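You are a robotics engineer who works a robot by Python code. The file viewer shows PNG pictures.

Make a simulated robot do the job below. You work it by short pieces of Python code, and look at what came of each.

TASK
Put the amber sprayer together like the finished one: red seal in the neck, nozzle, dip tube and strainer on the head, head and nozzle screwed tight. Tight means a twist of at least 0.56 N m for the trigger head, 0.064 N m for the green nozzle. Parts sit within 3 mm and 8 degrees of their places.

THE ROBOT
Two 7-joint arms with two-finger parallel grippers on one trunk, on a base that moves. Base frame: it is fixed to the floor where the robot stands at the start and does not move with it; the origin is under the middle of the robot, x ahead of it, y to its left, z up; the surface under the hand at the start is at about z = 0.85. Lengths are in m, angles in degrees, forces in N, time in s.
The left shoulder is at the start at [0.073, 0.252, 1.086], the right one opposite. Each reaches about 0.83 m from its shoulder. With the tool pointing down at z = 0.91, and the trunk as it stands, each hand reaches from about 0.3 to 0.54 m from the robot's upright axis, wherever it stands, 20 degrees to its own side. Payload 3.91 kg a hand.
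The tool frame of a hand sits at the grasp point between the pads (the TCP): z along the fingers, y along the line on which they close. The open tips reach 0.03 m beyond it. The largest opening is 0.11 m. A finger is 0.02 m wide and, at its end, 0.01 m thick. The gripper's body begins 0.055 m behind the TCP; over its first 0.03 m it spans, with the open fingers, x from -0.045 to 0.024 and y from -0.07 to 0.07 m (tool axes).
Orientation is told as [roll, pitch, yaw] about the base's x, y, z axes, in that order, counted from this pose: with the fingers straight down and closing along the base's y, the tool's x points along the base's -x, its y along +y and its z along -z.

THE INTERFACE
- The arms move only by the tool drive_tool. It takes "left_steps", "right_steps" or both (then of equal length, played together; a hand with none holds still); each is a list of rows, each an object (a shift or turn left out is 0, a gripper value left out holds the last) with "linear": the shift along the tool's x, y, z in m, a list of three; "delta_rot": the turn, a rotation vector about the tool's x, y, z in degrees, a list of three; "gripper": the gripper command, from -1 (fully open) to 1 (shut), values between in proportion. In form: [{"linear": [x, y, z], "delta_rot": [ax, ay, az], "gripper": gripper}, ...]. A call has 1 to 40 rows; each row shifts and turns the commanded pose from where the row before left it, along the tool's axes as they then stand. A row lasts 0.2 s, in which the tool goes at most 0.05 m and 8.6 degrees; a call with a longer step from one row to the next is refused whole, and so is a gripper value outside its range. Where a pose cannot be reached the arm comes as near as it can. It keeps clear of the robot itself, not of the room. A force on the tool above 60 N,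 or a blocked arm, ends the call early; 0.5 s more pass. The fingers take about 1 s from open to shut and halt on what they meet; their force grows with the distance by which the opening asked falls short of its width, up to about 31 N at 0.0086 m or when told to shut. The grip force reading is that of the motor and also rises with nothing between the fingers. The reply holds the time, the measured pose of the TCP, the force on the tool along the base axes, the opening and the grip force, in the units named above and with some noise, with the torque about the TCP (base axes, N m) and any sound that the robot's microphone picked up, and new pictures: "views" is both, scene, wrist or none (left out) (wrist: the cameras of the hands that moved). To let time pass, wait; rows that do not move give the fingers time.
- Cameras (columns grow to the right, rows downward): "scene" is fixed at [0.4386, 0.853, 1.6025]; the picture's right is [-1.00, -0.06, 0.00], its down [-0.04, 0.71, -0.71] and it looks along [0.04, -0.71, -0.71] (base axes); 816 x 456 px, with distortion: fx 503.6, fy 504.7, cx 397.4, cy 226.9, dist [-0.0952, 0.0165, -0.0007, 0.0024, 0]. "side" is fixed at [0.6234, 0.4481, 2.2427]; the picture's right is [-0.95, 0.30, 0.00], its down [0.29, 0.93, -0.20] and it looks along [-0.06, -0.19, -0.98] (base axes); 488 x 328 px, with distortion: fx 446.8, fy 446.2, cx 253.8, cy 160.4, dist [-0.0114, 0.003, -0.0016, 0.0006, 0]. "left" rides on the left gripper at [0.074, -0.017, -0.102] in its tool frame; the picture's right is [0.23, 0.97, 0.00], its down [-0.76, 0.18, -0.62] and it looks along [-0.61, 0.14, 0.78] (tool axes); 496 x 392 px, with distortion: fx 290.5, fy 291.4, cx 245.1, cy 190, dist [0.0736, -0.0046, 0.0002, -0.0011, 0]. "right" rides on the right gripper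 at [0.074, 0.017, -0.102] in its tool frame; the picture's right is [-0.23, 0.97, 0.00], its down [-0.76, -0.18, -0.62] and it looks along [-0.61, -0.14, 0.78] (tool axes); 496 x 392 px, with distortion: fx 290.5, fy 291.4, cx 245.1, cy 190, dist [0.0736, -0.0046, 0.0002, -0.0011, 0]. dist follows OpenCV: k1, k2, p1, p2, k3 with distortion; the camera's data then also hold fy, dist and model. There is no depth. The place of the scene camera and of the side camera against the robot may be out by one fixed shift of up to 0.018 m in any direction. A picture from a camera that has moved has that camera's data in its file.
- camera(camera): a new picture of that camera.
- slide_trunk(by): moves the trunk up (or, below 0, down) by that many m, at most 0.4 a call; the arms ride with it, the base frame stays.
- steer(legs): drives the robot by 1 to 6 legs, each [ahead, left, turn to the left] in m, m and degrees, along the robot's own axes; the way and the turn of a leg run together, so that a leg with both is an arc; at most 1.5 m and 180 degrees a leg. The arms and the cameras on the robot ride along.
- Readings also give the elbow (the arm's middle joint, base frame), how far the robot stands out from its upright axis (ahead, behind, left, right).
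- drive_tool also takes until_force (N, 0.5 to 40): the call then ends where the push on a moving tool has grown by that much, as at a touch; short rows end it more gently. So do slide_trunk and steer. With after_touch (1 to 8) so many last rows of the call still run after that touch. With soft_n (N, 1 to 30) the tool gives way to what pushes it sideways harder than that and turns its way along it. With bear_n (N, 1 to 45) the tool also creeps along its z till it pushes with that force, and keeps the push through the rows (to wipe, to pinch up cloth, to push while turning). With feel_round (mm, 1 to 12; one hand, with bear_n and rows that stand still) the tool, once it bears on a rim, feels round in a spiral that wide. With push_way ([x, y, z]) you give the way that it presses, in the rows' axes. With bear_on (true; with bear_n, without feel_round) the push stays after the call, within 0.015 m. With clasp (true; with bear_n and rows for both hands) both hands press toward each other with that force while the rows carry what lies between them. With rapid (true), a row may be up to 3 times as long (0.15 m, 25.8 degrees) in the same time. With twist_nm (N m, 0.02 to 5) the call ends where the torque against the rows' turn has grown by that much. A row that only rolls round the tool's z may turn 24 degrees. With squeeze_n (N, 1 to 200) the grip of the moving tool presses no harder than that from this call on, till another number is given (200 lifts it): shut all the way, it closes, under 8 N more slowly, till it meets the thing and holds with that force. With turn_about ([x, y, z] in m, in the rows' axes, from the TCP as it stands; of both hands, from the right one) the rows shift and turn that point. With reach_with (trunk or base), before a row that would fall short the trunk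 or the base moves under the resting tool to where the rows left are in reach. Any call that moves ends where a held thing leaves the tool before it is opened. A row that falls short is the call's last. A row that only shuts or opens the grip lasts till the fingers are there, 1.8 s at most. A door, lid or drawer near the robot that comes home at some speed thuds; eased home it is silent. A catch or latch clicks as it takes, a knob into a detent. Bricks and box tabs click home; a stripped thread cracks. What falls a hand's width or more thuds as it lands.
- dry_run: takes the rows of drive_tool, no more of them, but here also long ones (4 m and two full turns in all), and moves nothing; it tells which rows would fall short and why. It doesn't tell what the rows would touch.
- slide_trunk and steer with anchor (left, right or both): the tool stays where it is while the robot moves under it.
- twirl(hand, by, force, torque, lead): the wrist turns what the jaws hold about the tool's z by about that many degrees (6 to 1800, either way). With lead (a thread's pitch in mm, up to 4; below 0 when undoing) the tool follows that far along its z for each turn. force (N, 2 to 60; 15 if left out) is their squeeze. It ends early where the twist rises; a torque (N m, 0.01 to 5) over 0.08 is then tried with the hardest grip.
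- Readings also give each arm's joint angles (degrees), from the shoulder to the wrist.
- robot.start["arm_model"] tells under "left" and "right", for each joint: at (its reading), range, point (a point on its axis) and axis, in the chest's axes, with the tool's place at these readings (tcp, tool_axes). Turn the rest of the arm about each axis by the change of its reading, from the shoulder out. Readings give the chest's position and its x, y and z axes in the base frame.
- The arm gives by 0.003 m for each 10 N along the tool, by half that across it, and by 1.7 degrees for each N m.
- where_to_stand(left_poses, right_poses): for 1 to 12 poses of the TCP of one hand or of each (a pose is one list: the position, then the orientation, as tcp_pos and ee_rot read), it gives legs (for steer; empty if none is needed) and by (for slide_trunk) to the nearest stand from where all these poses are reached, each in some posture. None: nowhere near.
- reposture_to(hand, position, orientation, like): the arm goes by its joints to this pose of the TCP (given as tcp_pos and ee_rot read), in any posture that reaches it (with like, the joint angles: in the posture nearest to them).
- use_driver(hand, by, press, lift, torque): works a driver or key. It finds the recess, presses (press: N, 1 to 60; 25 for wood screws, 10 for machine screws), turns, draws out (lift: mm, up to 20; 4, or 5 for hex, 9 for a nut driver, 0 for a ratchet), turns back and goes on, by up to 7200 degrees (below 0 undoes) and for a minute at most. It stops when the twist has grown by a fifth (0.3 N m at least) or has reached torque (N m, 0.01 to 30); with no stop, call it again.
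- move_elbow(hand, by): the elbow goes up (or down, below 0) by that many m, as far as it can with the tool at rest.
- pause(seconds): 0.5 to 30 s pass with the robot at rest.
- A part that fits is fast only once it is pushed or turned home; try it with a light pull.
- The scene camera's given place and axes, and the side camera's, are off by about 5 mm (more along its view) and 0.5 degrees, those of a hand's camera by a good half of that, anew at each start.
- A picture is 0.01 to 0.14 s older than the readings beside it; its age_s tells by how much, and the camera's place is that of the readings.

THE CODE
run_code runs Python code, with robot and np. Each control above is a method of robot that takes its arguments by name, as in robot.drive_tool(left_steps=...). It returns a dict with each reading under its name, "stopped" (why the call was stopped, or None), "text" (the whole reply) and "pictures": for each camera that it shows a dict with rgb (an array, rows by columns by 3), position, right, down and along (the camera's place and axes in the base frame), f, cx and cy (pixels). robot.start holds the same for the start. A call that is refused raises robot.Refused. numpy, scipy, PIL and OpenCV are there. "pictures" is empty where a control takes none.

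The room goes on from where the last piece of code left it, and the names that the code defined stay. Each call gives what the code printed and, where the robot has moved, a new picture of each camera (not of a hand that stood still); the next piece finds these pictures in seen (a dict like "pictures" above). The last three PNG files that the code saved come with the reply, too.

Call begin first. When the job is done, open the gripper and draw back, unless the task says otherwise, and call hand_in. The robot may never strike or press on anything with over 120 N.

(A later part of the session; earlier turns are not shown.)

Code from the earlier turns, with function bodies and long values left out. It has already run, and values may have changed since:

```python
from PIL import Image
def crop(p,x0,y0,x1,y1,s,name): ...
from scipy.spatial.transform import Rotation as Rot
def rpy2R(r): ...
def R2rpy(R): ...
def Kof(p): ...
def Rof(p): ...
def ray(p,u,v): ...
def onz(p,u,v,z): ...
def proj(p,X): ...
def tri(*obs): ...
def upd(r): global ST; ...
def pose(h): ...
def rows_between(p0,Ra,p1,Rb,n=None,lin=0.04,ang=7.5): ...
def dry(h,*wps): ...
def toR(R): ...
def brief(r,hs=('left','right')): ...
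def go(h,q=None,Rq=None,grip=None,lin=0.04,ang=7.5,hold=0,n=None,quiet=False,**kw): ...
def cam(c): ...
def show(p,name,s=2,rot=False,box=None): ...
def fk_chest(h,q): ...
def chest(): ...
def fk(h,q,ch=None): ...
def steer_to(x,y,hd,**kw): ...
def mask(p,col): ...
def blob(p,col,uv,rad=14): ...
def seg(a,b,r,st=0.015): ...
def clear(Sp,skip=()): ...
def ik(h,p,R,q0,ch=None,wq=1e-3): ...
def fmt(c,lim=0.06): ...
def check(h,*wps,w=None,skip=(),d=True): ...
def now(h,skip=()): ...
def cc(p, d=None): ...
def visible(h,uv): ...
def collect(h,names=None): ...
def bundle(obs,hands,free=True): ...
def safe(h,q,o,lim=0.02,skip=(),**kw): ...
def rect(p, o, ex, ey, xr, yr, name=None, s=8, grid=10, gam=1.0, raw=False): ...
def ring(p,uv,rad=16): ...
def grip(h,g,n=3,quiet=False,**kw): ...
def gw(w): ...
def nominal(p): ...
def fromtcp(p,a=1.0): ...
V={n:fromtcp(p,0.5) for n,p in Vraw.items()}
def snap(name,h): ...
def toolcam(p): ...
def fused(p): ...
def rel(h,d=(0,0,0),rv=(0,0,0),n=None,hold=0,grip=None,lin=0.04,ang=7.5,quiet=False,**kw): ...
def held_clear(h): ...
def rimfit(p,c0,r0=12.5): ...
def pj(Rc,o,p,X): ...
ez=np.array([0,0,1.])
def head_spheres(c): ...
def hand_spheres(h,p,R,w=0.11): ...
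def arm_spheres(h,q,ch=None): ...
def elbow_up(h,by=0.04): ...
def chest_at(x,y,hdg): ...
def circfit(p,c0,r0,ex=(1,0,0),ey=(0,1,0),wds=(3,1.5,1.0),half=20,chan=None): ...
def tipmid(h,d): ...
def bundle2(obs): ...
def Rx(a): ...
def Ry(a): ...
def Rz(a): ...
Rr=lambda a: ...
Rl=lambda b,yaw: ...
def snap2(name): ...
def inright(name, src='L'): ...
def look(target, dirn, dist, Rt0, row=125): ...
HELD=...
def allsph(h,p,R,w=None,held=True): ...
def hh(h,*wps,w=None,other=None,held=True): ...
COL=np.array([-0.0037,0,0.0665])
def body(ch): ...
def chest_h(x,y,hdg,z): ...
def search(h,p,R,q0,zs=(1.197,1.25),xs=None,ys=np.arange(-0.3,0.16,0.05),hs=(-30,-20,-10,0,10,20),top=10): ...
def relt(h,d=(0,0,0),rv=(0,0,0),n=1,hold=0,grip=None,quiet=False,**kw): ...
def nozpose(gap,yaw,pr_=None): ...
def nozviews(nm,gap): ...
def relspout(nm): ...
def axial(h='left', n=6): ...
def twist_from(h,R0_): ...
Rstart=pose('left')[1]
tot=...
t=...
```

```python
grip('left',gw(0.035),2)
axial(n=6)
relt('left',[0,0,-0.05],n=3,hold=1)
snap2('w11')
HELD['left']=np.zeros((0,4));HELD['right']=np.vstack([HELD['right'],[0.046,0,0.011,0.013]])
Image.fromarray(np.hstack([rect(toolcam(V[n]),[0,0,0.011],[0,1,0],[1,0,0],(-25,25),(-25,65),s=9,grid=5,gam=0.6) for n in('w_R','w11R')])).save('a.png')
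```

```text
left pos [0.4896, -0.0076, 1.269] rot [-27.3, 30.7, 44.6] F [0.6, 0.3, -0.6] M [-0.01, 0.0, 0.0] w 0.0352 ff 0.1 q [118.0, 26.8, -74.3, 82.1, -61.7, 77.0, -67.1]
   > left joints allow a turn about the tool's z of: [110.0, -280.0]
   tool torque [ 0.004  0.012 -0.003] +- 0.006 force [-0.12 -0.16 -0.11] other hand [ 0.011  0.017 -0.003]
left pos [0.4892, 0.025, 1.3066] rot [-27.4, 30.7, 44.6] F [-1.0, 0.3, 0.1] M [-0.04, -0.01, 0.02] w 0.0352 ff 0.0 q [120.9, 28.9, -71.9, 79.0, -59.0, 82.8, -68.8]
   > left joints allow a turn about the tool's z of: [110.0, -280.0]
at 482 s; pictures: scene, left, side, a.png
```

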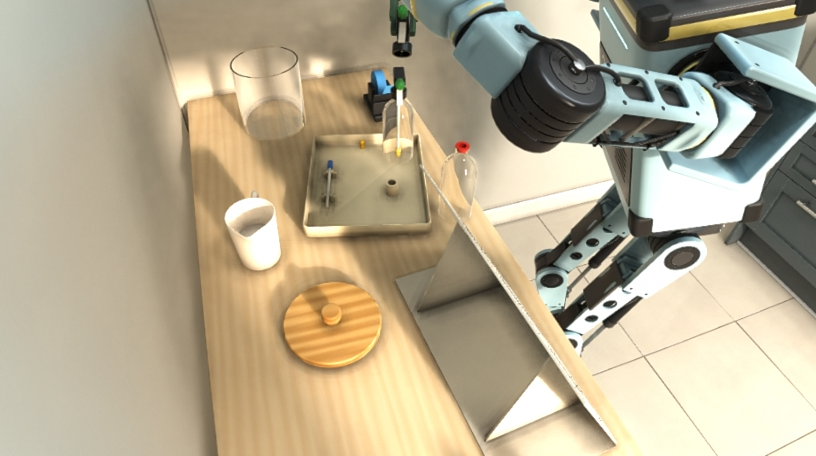

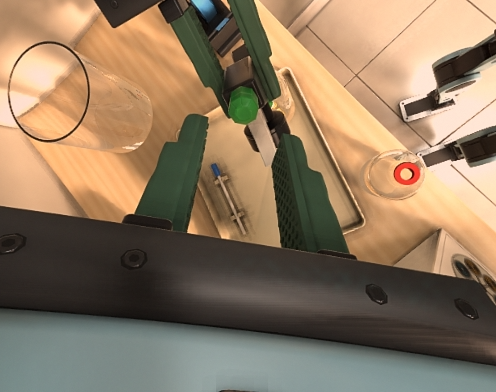

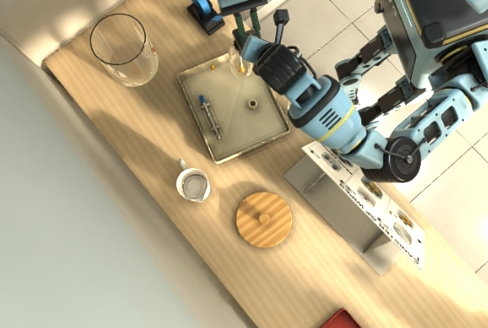

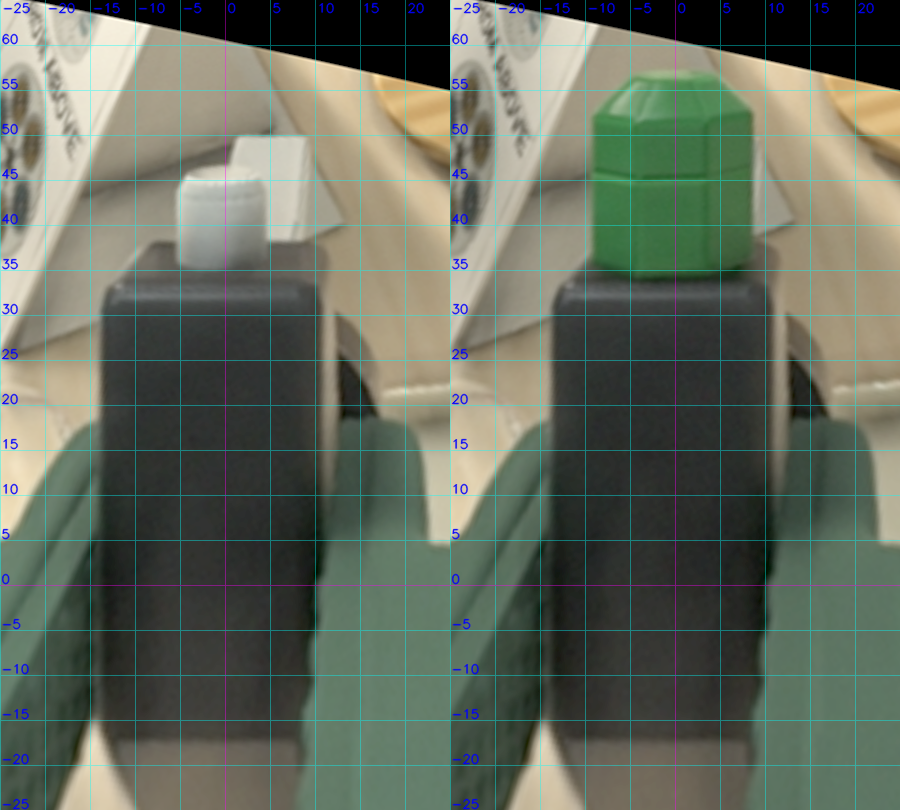

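```python
W=[([0.48,0.14,1.36],Rl(30,70)),([0.48,0.24,1.25],[0,0,100])];print(hh('left',*W))
for w_ in W: safe('left',*w_,quiet=True)
safe('right',[0.5,-0.11,1.26],Rr(25),quiet=True);safe('right',[0.50,-0.14,1.27],[0,0,-85])
ims=[rect(V[n],[0.645,0.01,0.872],[0,-1,0],[1,0,0],(-85,95),(-25,25),s=6,grid=10) for n in('l6','l7','l8','r5')]
Image.fromarray(np.vstack(ims)).save('a.png')
search('left',np.array([0.648,-0.01,0.895]),rpy2R([0,0,276]),[118,40,-122,90,-85,62,150.],zs=(1.231,),top=10)
```

```text
[0.037, 0.152]
   now hand {} arm {} elbow [0.2744, 0.3871, 1.3486]
   now hand {} arm {} elbow [0.2514, 0.4223, 1.3447]
   now hand {} arm {} elbow [0.2971, -0.4055, 1.335]
right pos [0.5008, -0.1402, 1.2707] rot [0.3, 0.2, -85.0] F [0.2, -0.3, -0.3] M [-0.01, 0.02, 0.01] w 0.0232 ff 31.0 q [133.7, 17.5, -93.2, 68.4, -66.9, 104.0, -42.5]
   > right joints allow a turn about the tool's z of: [230.0, -130.0]
   now hand {} arm {} elbow [0.2987, -0.3576, 1.3735]
(np.float64(0.07), 'card', 1.231, np.float64(0.009), np.float64(-0.2), -20, array([ 108.,   47., -123.,   74.,  -78.,   62.,  139.]), array([0.43, 0.16, 1.23]), np.float64(0.06), np.float64(0.23))
(np.float64(0.065), 'card', 1.231, np.float64(0.096), np.float64(-0.15), -30, array([ 117.,   65., -131.,  106.,  -94.,   60.,  166.]), array([0.53, 0.23, 1.24]), np.float64(0.05), np.float64(0.12))
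(np.float64(0.065), 'card', 1.231, np.float64(0.041), np.float64(-0.15), -30, array([ 115.,   61., -129.,   93.,  -86.,   60.,  156.]), array([0.49, 0.2 , 1.24]), np.float64(0.07), np.float64(0.17))
(np.float64(0.064), 'card', 1.231, np.float64(0.096), np.float64(-0.15), -20, array([ 113.,   49., -126.,   97.,  -88.,   59.,  161.]), array([0.51, 0.22, 1.24]), np.float64(0.07), np.float64(0.13))
(np.float64(0.063), 'fin', 1.231, np.float64(0.009), np.float64(-0.2), -10, array([ 104.,   29., -118.,   58.,  -75.,   65.,  131.]), array([0.4 , 0.13, 1.21]), np.float64(0.07), np.float64(0.25))
(np.float64(0.062), 'card', 1.231, np.float64(-0.014), np.float64(-0.15), -30, array([ 110.,   55., -125.,   78.,  -80.,   61.,  145.]), array([0.45, 0.18, 1.23]), np.float64(0.1), np.float64(0.22))
(np.float64(0.062), 'card', 1.231, np.float64(-0.014), np.float64(-0.15), -20, array([ 105.,   38., -120.,   64.,  -76.,   64.,  138.]), array([0.42, 0.16, 1.21]), np.float64(0.12), np.float64(0.23))
(np.float64(0.062), 'card', 1.231, np.float64(0.073), np.float64(-0.1), -30, array([ 114.,   56., -128.,   99.,  -89.,   59.,  167.]), array([0.53, 0.23, 1.24]), np.float64(0.11), np.float64(0.12))
(np.float64(0.06), 'card', 1.231, np.float64(0.064), np.float64(-0.2), 0, array([ 102.,   21., -114.,   62.,  -80.,   67.,  135.]), array([0.41, 0.15, 1.2 ]), np.float64(0.07), np.float64(0.22))
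(np.float64(0.06), 'card', 1.231, np.float64(0.041), np.float64(-0.15), -20, array([ 110.,   44., -124.,   82.,  -81.,   61.,  150.]), array([0.47, 0.19, 1.23]), np.float64(0.09), np.float64(0.18))
at 488 s; pictures: scene, right, left, side, a.png
```

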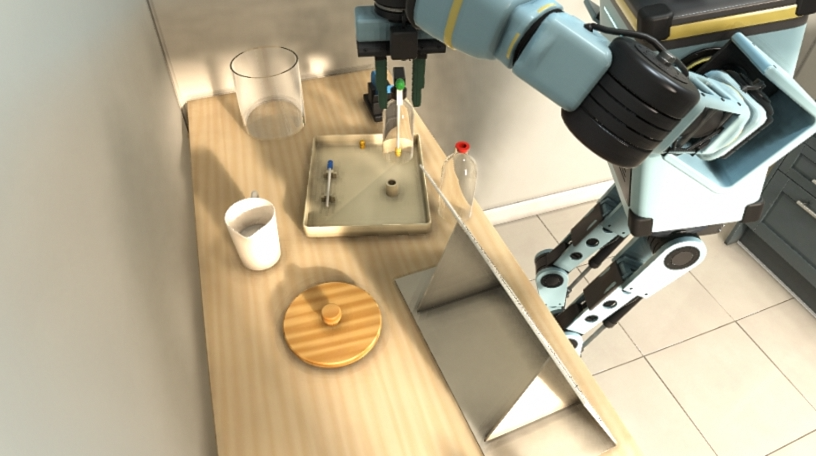

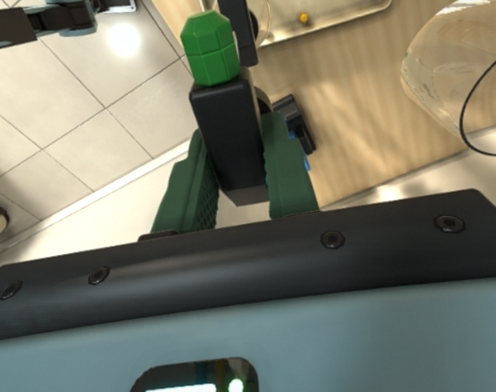

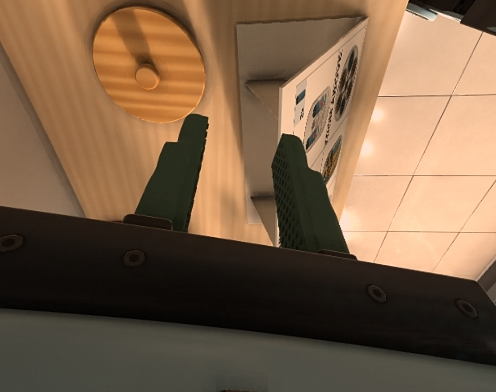

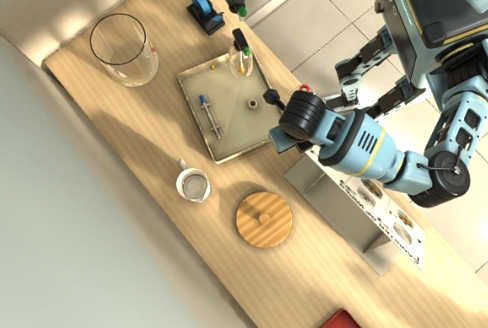

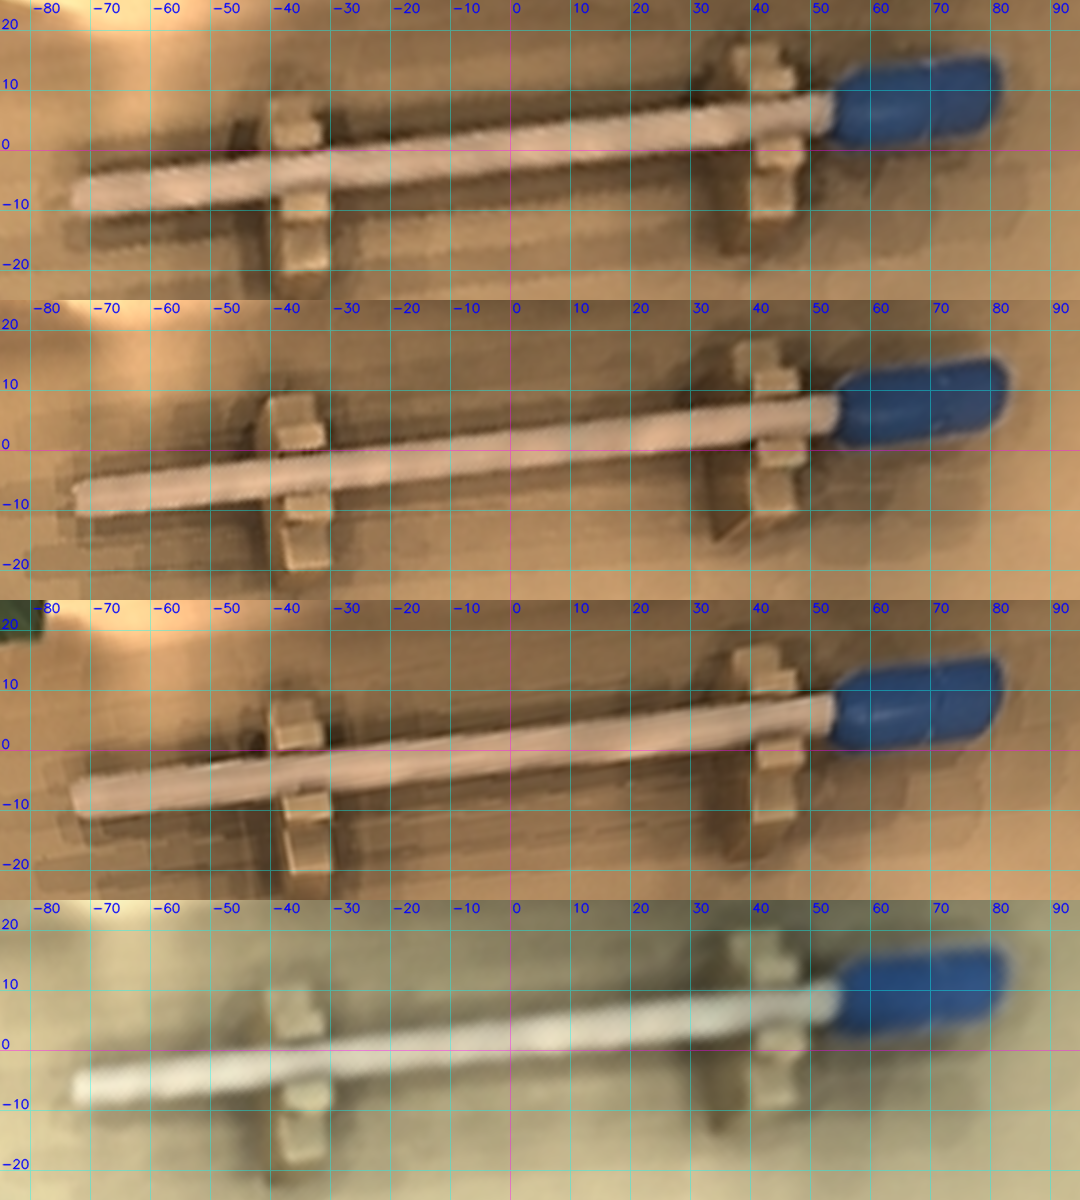

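```python
r=steer_to(0.04,-0.13,-22);now('left');now('right')
td=np.array([np.sin(np.radians(6.3)),-np.cos(np.radians(6.3)),0])   # towards the blue end
TG=np.array([0.6455,0.01,0.872])+td*0.0265;print(TG)
W=[([TG[0],TG[1]+0.02,1.14],[0,0,96.3]),([*TG[:2],1.0],[0,0,96.3]),([*TG[:2],0.893],[0,0,96.3])]
check('left',*W,w=0.03)
safe('left',*W[0],grip=gw(0.03),quiet=True);elbow_up('left',0.04)
safe('left',*W[1],hold=2,quiet=True);snap('t0','left');elbow_up('left',0.03)
safe('left',[*TG[:2],0.93],[0,0,96.3],hold=3,lin=0.025);snap('t1','left')
tl=np.cross(ez,td)
Image.fromarray(np.vstack([rect(V[n],TG,td,tl,(-50,70),(-20,20),s=9,grid=5) for n in('t0','t1')])).save('a.png')
```

```text
t: 490.6
left_tcp_pos: [0.602, -0.0593, 1.2506]
left_ee_rot: [0.2, 0.1, 78.8]
left_force: [0.1, 0.0, 0.6]
left_moment: [0.01, 0.0, -0.03]
left_grip_width: 0.0352
left_finger_force: 0.1
left_joint angles: [134.9, 42.8, -95.9, 84.8, -69.6, 105.6, -35.6]
left_elbow: [0.454, 0.1932, 1.3464]
right_tcp_pos: [0.4846, -0.4194, 1.2702]
right_ee_rot: [-0.1, 0.3, -106.1]
right_force: [-1.1, 0.5, -1.3]
right_moment: [-0.02, -0.02, 0.01]
right_grip_width: 0.0232
right_finger_force: 31.2
right_joint angles: [133.6, 17.2, -93.2, 67.7, -66.7, 104.4, -42.7]
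right_elbow: [0.217, -0.5467, 1.3682]
trunk travel left (down, up): [-0.477, 0.038]
robot x, y, heading: [0.036, -0.1284, -22.1]
stands out: [0.581, 0.28, 0.527, 0.392]
chest position: [0.0518, -0.135, 1.2282]
chest axes: [[0.8932, -0.3566, -0.2739], [0.3709, 0.9287, 0.0003], [0.2543, -0.1018, 0.9617]]
   now hand {} arm {} elbow [0.454, 0.1932, 1.3464]
   now hand {} arm {} elbow [0.217, -0.5467, 1.3682]
[ 0.6484 -0.0163  0.872 ]
  to [0.6484 0.0037 1.14  ] hand {} arm {} q [ 126.   52. -102.   87.  -78.   95.  -28.] err 0.0 0.0 elbow [0.45 0.24 1.3 ]
  to [ 0.6484 -0.0163  1.    ] hand {} arm {} q [ 113.   51. -107.   89.  -85.   79.  -25.] err 0.0 0.0 elbow [0.47 0.23 1.24]
  to [ 0.6484 -0.0163  0.893 ] hand {'table': 0.013} arm {'card': 0.026} q [ 103.   47. -110.   84.  -90.   68.  -25.] err 0.0 0.0 elbow [0.47 0.21 1.2 ]
  dry: every row is in reach
   now hand {} arm {} elbow [0.4538, 0.2384, 1.293]
   elbow [0.4457, 0.2351, 1.3382] [139.6, 49.1, -121.0, 87.3, -68.6, 86.7, -30.1] None
   now hand {} arm {} elbow [0.4704, 0.2168, 1.2828]
   elbow [0.4658, 0.2021, 1.308] [129.7, 43.7, -133.6, 88.7, -70.3, 65.3, -27.8] None
left pos [0.6483, -0.0156, 0.9296] rot [-0.2, 0.1, 96.0] F [-0.1, 0.0, 0.3] M [-0.02, 0.02, 0.02] w 0.0301 ff 0.0 q [117.0, 45.4, -125.8, 86.6, -79.8, 62.9, -25.9]
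   > left joints allow a turn about the tool's z of: [140.0, -200.0]
   now hand {'table': 0.05} arm {} elbow [0.4773, 0.2019, 1.2547]
at 497 s; pictures: scene, right, left, side, a.png
```

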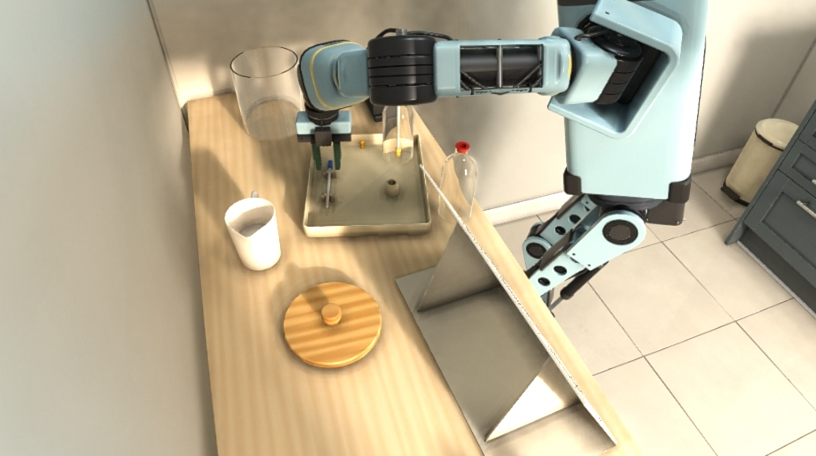

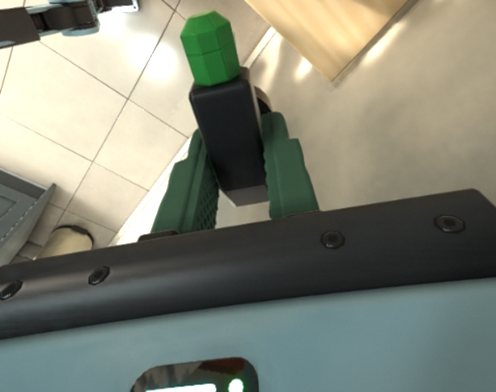

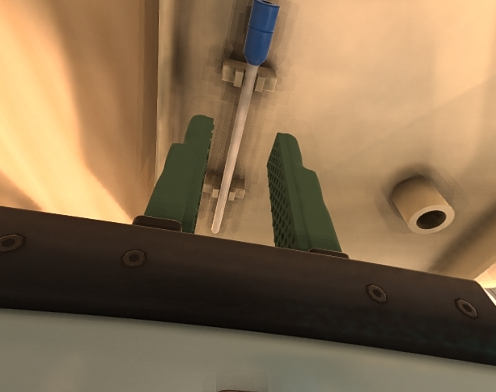

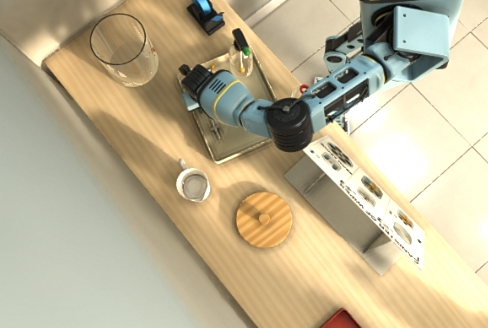

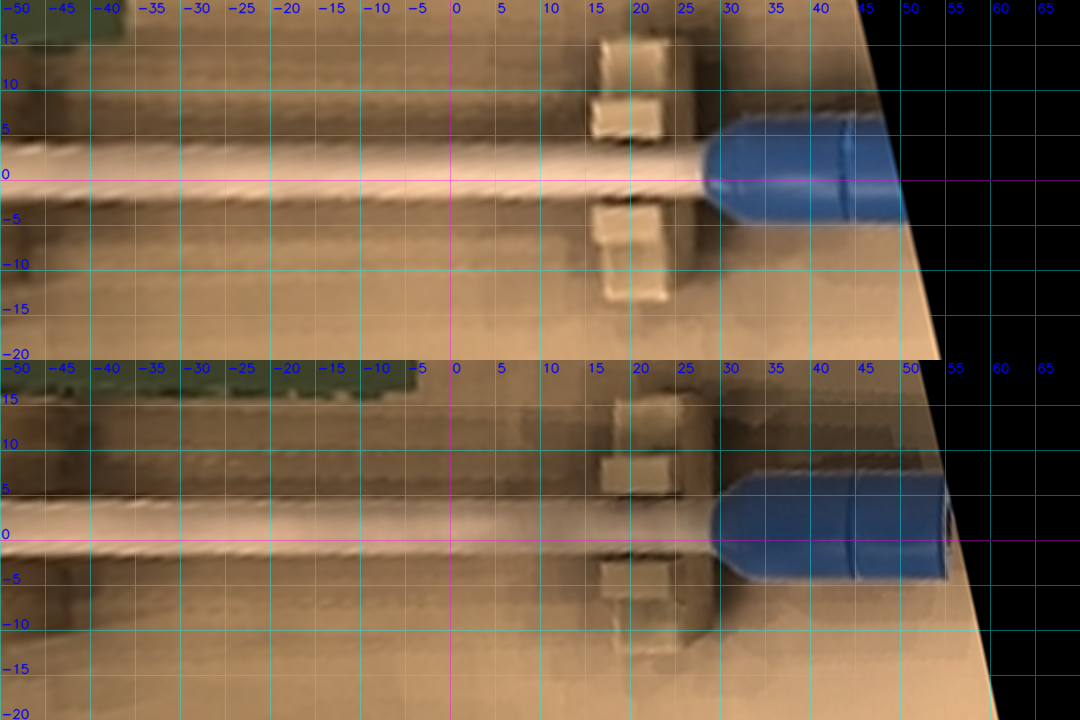

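```python
TG=TG+td*0.003+tl*0.0012
pf,Rf=fused(V['t1']);print(pf,R2rpy(Rf))
elbow_up('left',0.03)
rel('left',[*(TG-pf)[:2],-0.015],[0,0,0.3],n=2,grip=gw(0.022),quiet=True)
rel('left',[0,0,0.893-(pf[2]-0.015)],lin=0.008,until_force=3);now('left')
snap('t2','left');pf,Rf=fused(V['t2']);print(pf,R2rpy(Rf),TG)
rect(toolcam(V['t2']),[0,0,pf[2]-0.872],[1,0,0],[0,-1,0],(-50,65),(-20,20),'a.png',s=9,grid=5);
```

```text
[ 0.649  -0.015   0.9288] [-0.1614  0.0595 95.9799]
   elbow [0.4797, 0.1851, 1.2857] [123.1, 40.4, -138.6, 86.0, -70.9, 55.4, -28.4] None
left pos [0.6498, -0.0179, 0.8921] rot [-0.2, 0.1, 96.0] F [-0.5, -0.3, 0.9] M [0.01, 0.0, -0.07] w 0.022 ff 0.0 q [114.9, 42.1, -130.0, 83.8, -78.2, 57.2, -26.3]
   > left joints allow a turn about the tool's z of: [140.0, -200.0]
   now hand {'table': 0.012} arm {} elbow [0.4838, 0.1864, 1.245]
[ 0.6496 -0.0184  0.8926] [-0.1821  0.0308 95.9557] [ 0.6499 -0.0192  0.872 ]
at 500 s; pictures: scene, left, side, a.png
```

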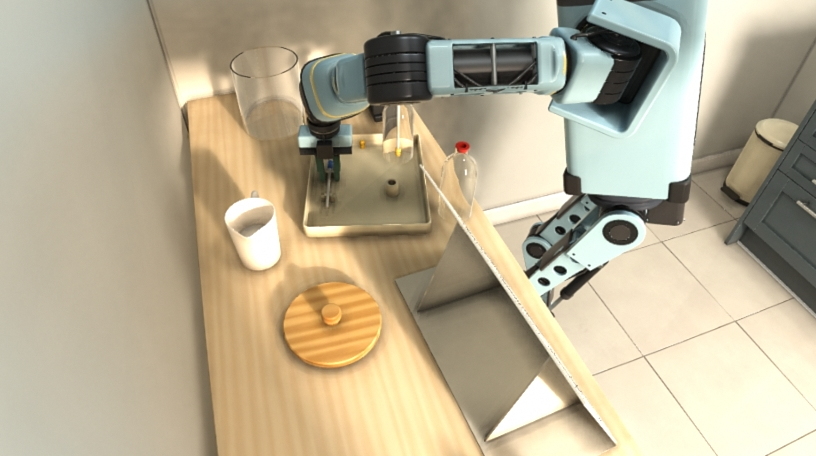

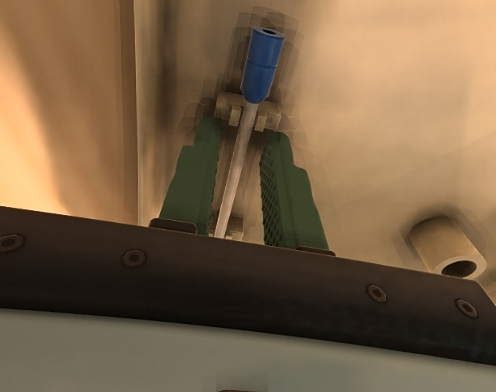

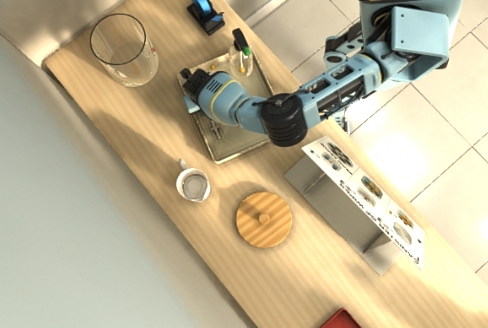

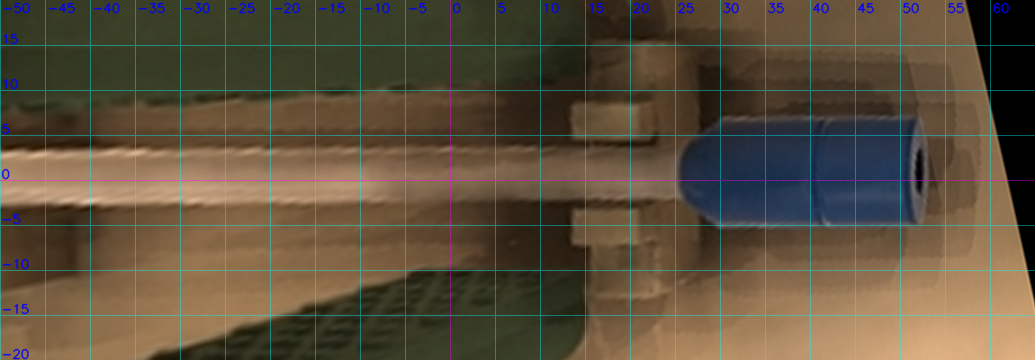

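```python
relt('left',[0,-0.0009,0],quiet=True)
grip('left',gw(0.012),1,True);grip('left',1,2,squeeze_n=28)
snap('t3','left');print(fused(V['t3'])[0])
rel('left',[0,0,0.02],lin=0.005,until_force=4,hold=1);now('left')
rel('left',[0,0,0.06],lin=0.02,hold=1)
snap('t4','left')
Image.fromarray(np.vstack([rect(toolcam(V[n]),[0,0,0.0206],[1,0,0],[0,-1,0],(-20,65),(-15,15),s=12,grid=5) for n in('t3','t4')])).save('a.png')
```

```text
left pos [0.6495, -0.0189, 0.8923] rot [-0.2, -0.1, 96.3] F [-0.3, -0.4, 0.1] M [0.02, -0.01, -0.01] w 0.0046 ff 31.0 q [113.9, 42.5, -128.4, 83.5, -79.2, 58.2, -26.0]
   > left joints allow a turn about the tool's z of: [140.0, -200.0]
[ 0.6497 -0.0178  0.8923]
left pos [0.6498, -0.0194, 0.914] rot [-0.2, 0.0, 96.3] F [0.6, 0.1, -0.6] M [-0.02, -0.03, -0.03] w 0.0046 ff 31.0 q [113.8, 44.9, -123.6, 85.0, -81.4, 62.7, -25.5]
   > left joints allow a turn about the tool's z of: [140.0, -200.0]
   now hand {'table': 0.034} arm {} elbow [0.4816, 0.2011, 1.2387]
left pos [0.6486, -0.0195, 0.9741] rot [-0.2, -0.1, 96.3] F [-0.1, 0.5, 0.0] M [0.02, 0.0, 0.0] w 0.0046 ff 31.0 q [119.9, 46.9, -121.3, 88.3, -79.5, 69.5, -25.0]
   > left joints allow a turn about the tool's z of: [140.0, -200.0]
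at 505 s; pictures: scene, left, side, a.png
```

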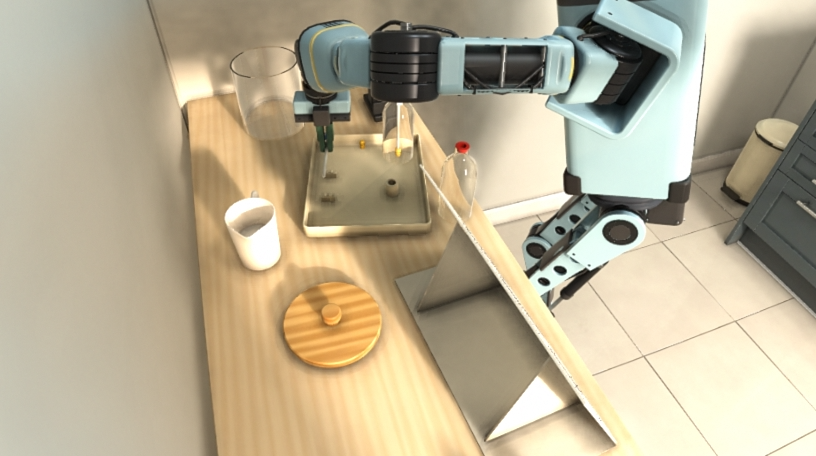

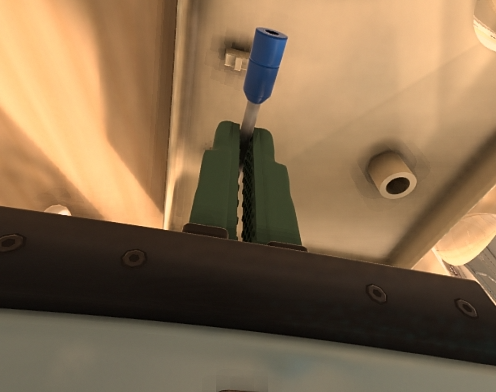

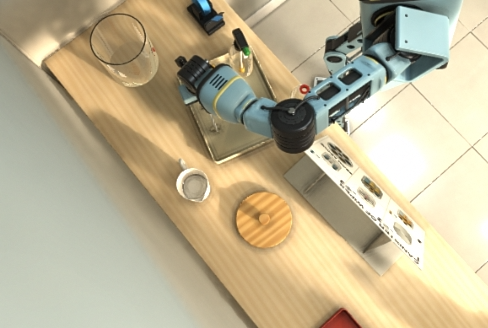

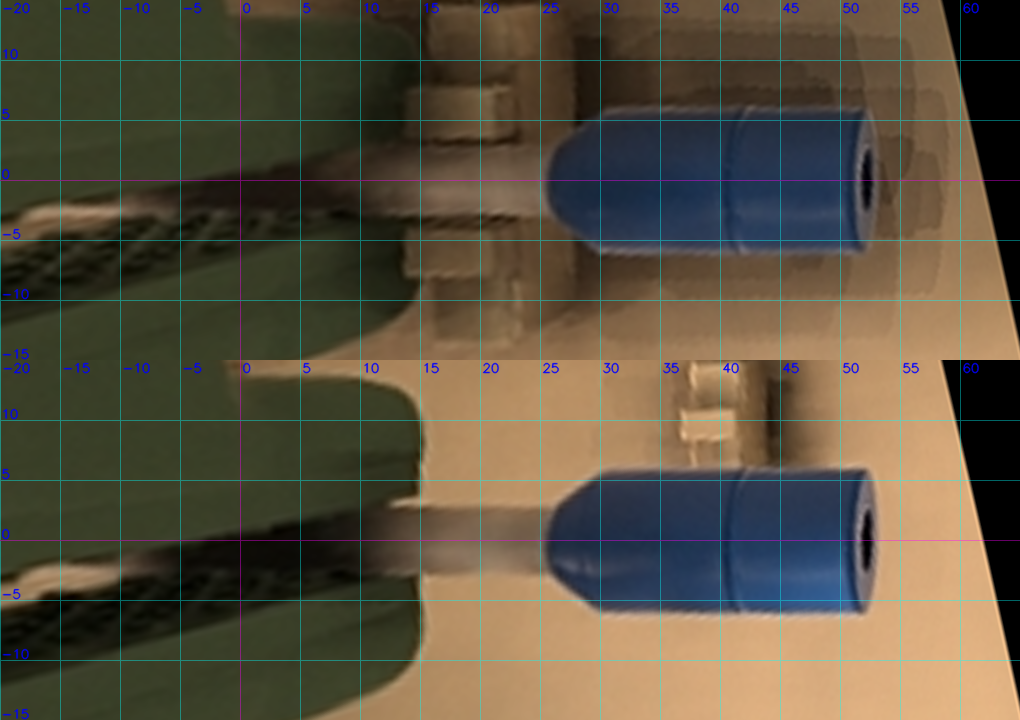

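```python
TIP=np.array([0.0523,0,0.0206])
HELD['left']=np.array(seg([-0.102,0,0.0206],[0.025,0,0.0206],0.004,0.005)+seg([0.03,0,0.0206],[0.047,0,0.0206],0.0065,0.004))
safe('left',[0.64,-0.02,1.12],[0,0,96],quiet=True);safe('left',[0.60,-0.05,1.25],[0,0,80],quiet=True)
r=steer_to(-0.02,-0.03,0);now('left');now('right')
PV=np.array([0.49,-0.07,1.25]);RV=Rr(50)
o_,d_=ray(toolcam(V['right_12']),365,105);dW=RV@d_;X_=PV+RV@(o_+d_*0.215)
for yaw in(0,180):
    Rt0=Rl(40,yaw);a=Rt0[:,1]*np.sign(Rt0[:,1]@dW);ax=np.cross(a,dW);Rt=Rot.from_rotvec(ax/np.linalg.norm(ax)*np.arccos(a@dW)).as_matrix()@Rt0
    q=X_-Rt@[0.02,0,0.02];W=[(q-Rt[:,2]*0.12,Rt),(q,Rt)]
    print(yaw,Rt[:,2],hh('left',*W,other=(PV,RV)));check('left',*W)
    if yaw==0: W0=W
    else: W180=W
```

```text
now hand {} arm {} elbow [0.4519, 0.2249, 1.3226]
   now hand {} arm {} elbow [0.4371, 0.2073, 1.3775]
t: 510.2
left_tcp_pos: [0.4716, 0.2548, 1.2512]
left_ee_rot: [-0.2, 0.2, 102.6]
left_force: [0.9, -0.6, 0.7]
left_moment: [0.0, 0.01, 0.01]
left_grip_width: 0.0046
left_finger_force: 31.2
left_joint angles: [142.9, 43.3, -108.4, 86.2, -64.0, 99.7, -37.1]
left_elbow: [0.2254, 0.4328, 1.3749]
right_tcp_pos: [0.508, -0.1314, 1.2716]
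right_ee_rot: [0.0, 0.3, -84.2]
right_force: [-0.2, -0.1, -0.4]
right_moment: [0.01, 0.03, -0.01]
right_grip_width: 0.0232
right_finger_force: 30.9
right_joint angles: [132.9, 17.2, -92.9, 67.7, -67.2, 104.4, -42.7]
right_elbow: [0.3104, -0.3531, 1.3716]
trunk travel left (down, up): [-0.478, 0.036]
robot x, y, heading: [-0.0146, -0.0314, 0.2]
stands out: [0.581, 0.28, 0.535, 0.392]
chest position: [-0.0042, -0.0317, 1.2304]
chest axes: [[0.9633, 0.007, -0.2682], [-0.0071, 1.0, 0.0005], [0.2682, 0.0014, 0.9634]]
   now hand {} arm {} elbow [0.2254, 0.4328, 1.3749]
   now hand {} arm {} elbow [0.3104, -0.3531, 1.3716]
0 [-0.0644 -0.9087 -0.4125] [0.096, 0.039]
  to [0.5953 0.1021 1.2413] hand {} arm {'card': 0.05} q [ 100.   25.  -53.   51.  -55.   87. -168.] err 0.0 0.0 elbow [0.32 0.34 1.21]
  to [ 0.5876 -0.0069  1.1918] hand {} arm {'card': 0.031} q [  95.   17.  -57.   57.  -59.   74. -165.] err 0.0 0.0 elbow [0.34 0.3  1.18]
  dry: every row is in reach
180 [-0.0644 -0.9087 -0.4125] [0.09, 0.029]
  to [0.557  0.109  1.2322] hand {} arm {} q [119.  38. -98.  67. -18.  69.   0.] err 0.0 0.0 elbow [0.29 0.4  1.28]
  to [ 0.5493 -0.0001  1.1827] hand {} arm {} q [115.  29. -99.  73. -20.  55.   1.] err 0.0 0.0 elbow [0.31 0.36 1.27]
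  dry: every row is in reach
at 510 s; pictures: scene, right, left, side
```

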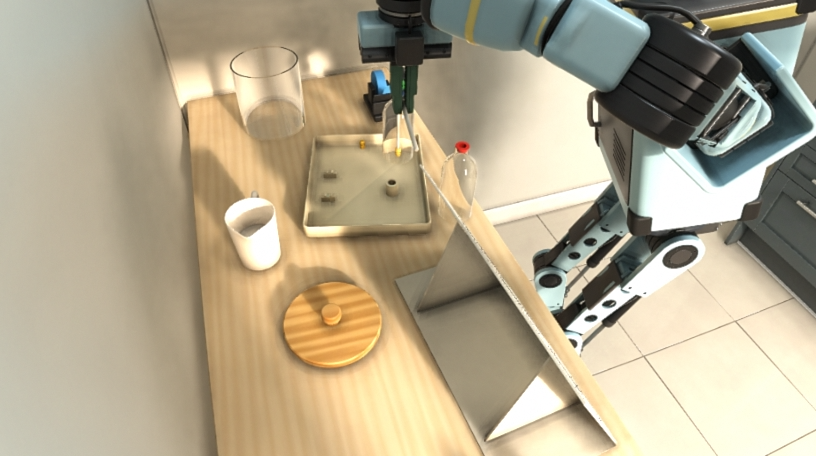

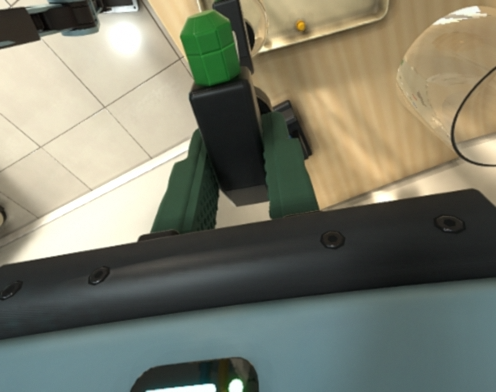

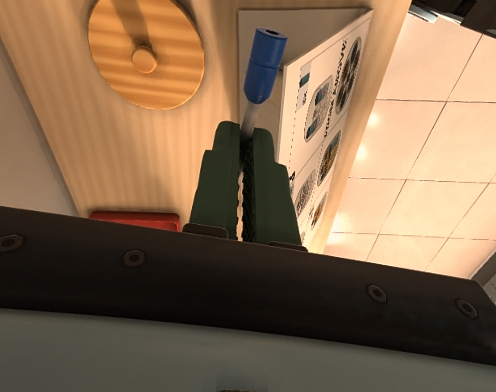

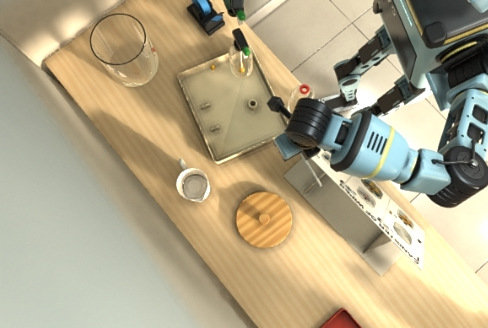

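```python
up=np.array([0,0,0.04]);PV=PV+up
safe('right',[0.5,-0.11,1.28],Rr(25),quiet=True);safe('right',PV,RV,quiet=True)
W=[([0.5,0.22,1.30],Rl(25,120))]+[(q+up,R) for q,R in W180];m=hh('left',*W);print(m);assert min(m)>0.02
for w_ in W: safe('left',*w_,quiet=True)
upd(robot.pause(seconds=0.5));snap2('t5')
t=inright('t5','R');print(t['position'])
rect(t,[0,0,0],[1,0,0],[0,0,-1],(-45,65),(-45,10),'a.png',s=11,grid=5,gam=0.7);
```

```text
now hand {} arm {} elbow [0.3082, -0.4019, 1.3391]
   now hand {} arm {} elbow [0.3081, -0.435, 1.2931]
[0.164, 0.091, 0.029]
   now hand {} arm {} elbow [0.2401, 0.4236, 1.3667]
   now hand {} arm {} elbow [0.2887, 0.3981, 1.2985]
   now hand {} arm {} elbow [0.3115, 0.3524, 1.284]
[0.0191 0.2177 0.0217]
at 518 s; pictures: scene, right, left, side, a.png
```

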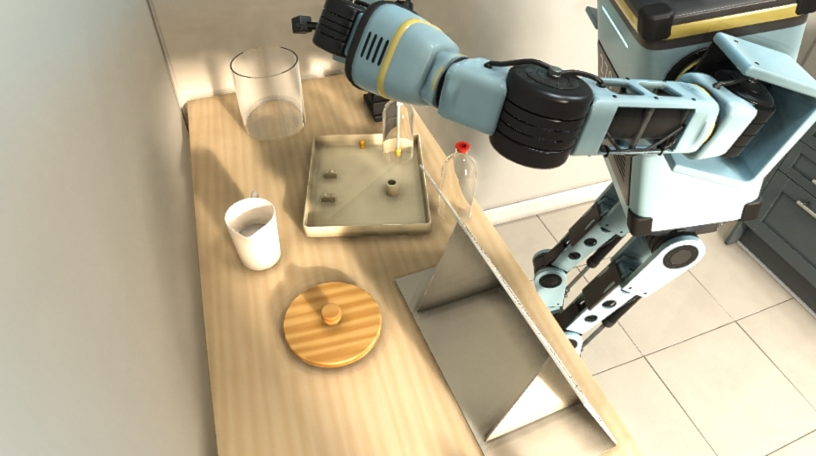

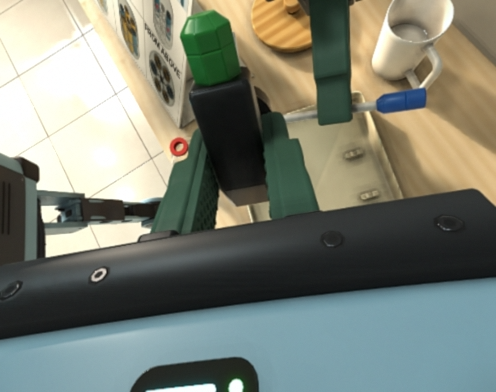

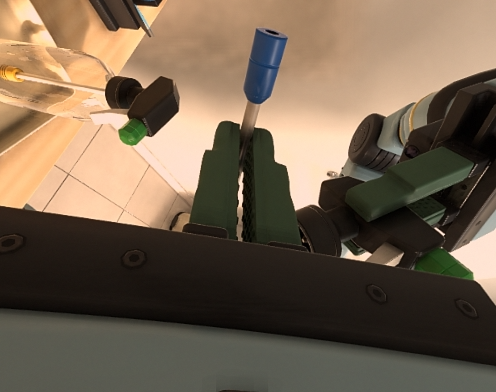

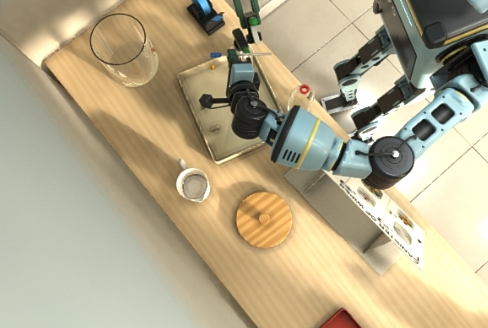

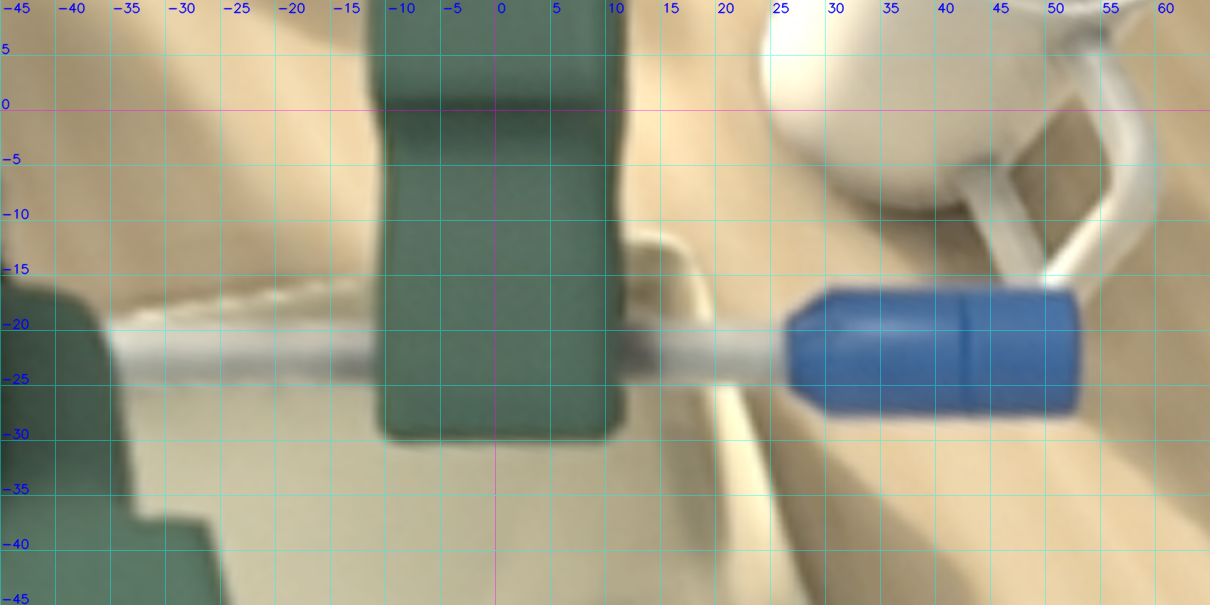

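```python
TIP=np.array([0.0523,0,0.0218])
safe('left',*W[1],quiet=True);safe('left',[0.5,0.2,1.30],Rl(40,100),quiet=True)
RV=Rr(50)@Rz(90);PV=np.array([0.49,-0.08,1.29])
print(hh('right',(PV,RV)))
safe('right',PV,RV,hold=2);snap('x_R','right');prf=fused(V['x_R'])
def tubepose(gap,back=0,pr_=None):
    p,R=pr_ or prf;Rl_=R@RV.T@Rl(40,90);return p+R@(COL+[0,0,gap])-Rl_@(TIP+[0,0,back]),Rl_
W=[tubepose(0.03,0.10),tubepose(0.025,0.0),tubepose(0.004)]
print(hh('left',*W));check('left',*W,tubepose(-0.015))
```

```text
now hand {} arm {} elbow [0.2881, 0.397, 1.306]
   now hand {} arm {} elbow [0.2386, 0.4455, 1.3308]
[0.141]
right pos [0.4906, -0.0782, 1.2923] rot [-50.0, -0.4, 179.8] F [0.4, -0.1, -0.3] M [0.02, 0.01, 0.0] w 0.0232 ff 30.5 q [128.4, 34.3, -91.5, 84.7, -40.6, 63.3, 48.9]
   > right joints allow a turn about the tool's z of: [160.0, -230.0]
   now hand {} arm {} elbow [0.2862, -0.4416, 1.3353]
[0.083, 0.014, -0.007]
  to [0.4882 0.113  1.2889] hand {} arm {} q [130.  40. -91.  82. -44.  79. -45.] err 0.0 0.0 elbow [0.26 0.42 1.34]
  to [0.4874 0.045  1.2155] hand {} arm {} q [125.  36. -95.  89. -49.  66. -41.] err 0.0 0.0 elbow [0.28 0.39 1.32]
  to [0.4874 0.0289 1.2289] hand {} arm {} q [126.  33. -94.  87. -49.  66. -39.] err 0.0 0.0 elbow [0.29 0.38 1.32]
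  to [0.4874 0.0143 1.2411] hand {} arm {} q [127.  31. -94.  86. -48.  66. -38.] err 0.0 0.0 elbow [0.29 0.37 1.33]
  dry: every row is in reach
at 525 s; pictures: scene, right, left, side
```

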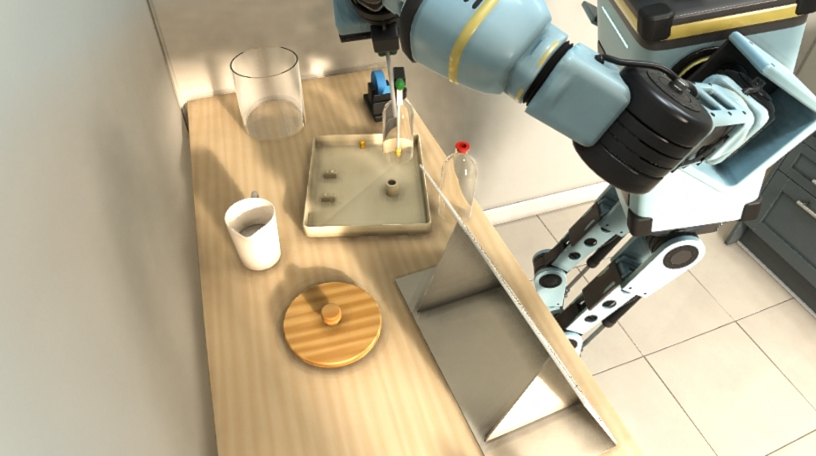

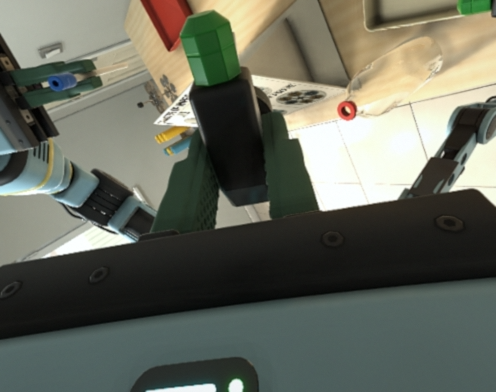

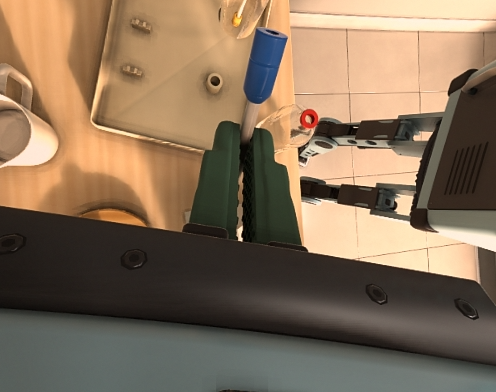

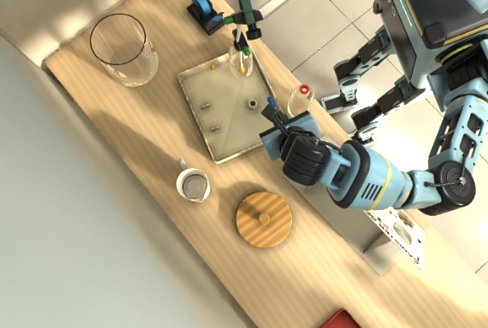

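```python
safe('left',*W[0],quiet=True)
safe('left',*tubepose(0.005,0.04),hold=3,lin=0.015,until_force=3)
snap2('x0')
def reltube(nm):
    pl_,Rl_=fused(V[nm+'L']);pr_,Rr_=fused(V[nm+'R']);v=Rr_.T@(pl_+Rl_@TIP-pr_);print('tip in right, from collar centre',(v-COL)*1000,'dir',Rr_.T@Rl_[:,0]);return v
v=reltube('x0')
a=rect(toolcam(V['x0R']),v,[0,1,0],[1,0,0],(-15,15),(-15,25),s=16,grid=5,gam=0.7)
Image.fromarray(a).save('a.png')
rect(inright('x0'),COL,[1,0,0],[0,0,-1],(-30,30),(-25,20),'b.png',s=12,grid=5,gam=0.6);
```

```text
now hand {} arm {} elbow [0.2604, 0.4149, 1.3377]
left pos [0.4879, 0.0567, 1.2624] rot [0.9, 40.0, 90.2] F [-0.2, -0.3, -0.3] M [0.01, 0.01, -0.01] w 0.0046 ff 31.3 q [127.5, 35.0, -91.8, 84.4, -46.7, 71.8, -40.9]
   > left joints allow a turn about the tool's z of: [140.0, -250.0]
   now hand {} arm {} elbow [0.2844, 0.3898, 1.3305]
tip in right, from collar centre [  1.5012 -43.3706   3.5121] dir [ 0.0007 -0.0025 -1.    ]
at 529 s; pictures: scene, left, side, a.png, b.png
```

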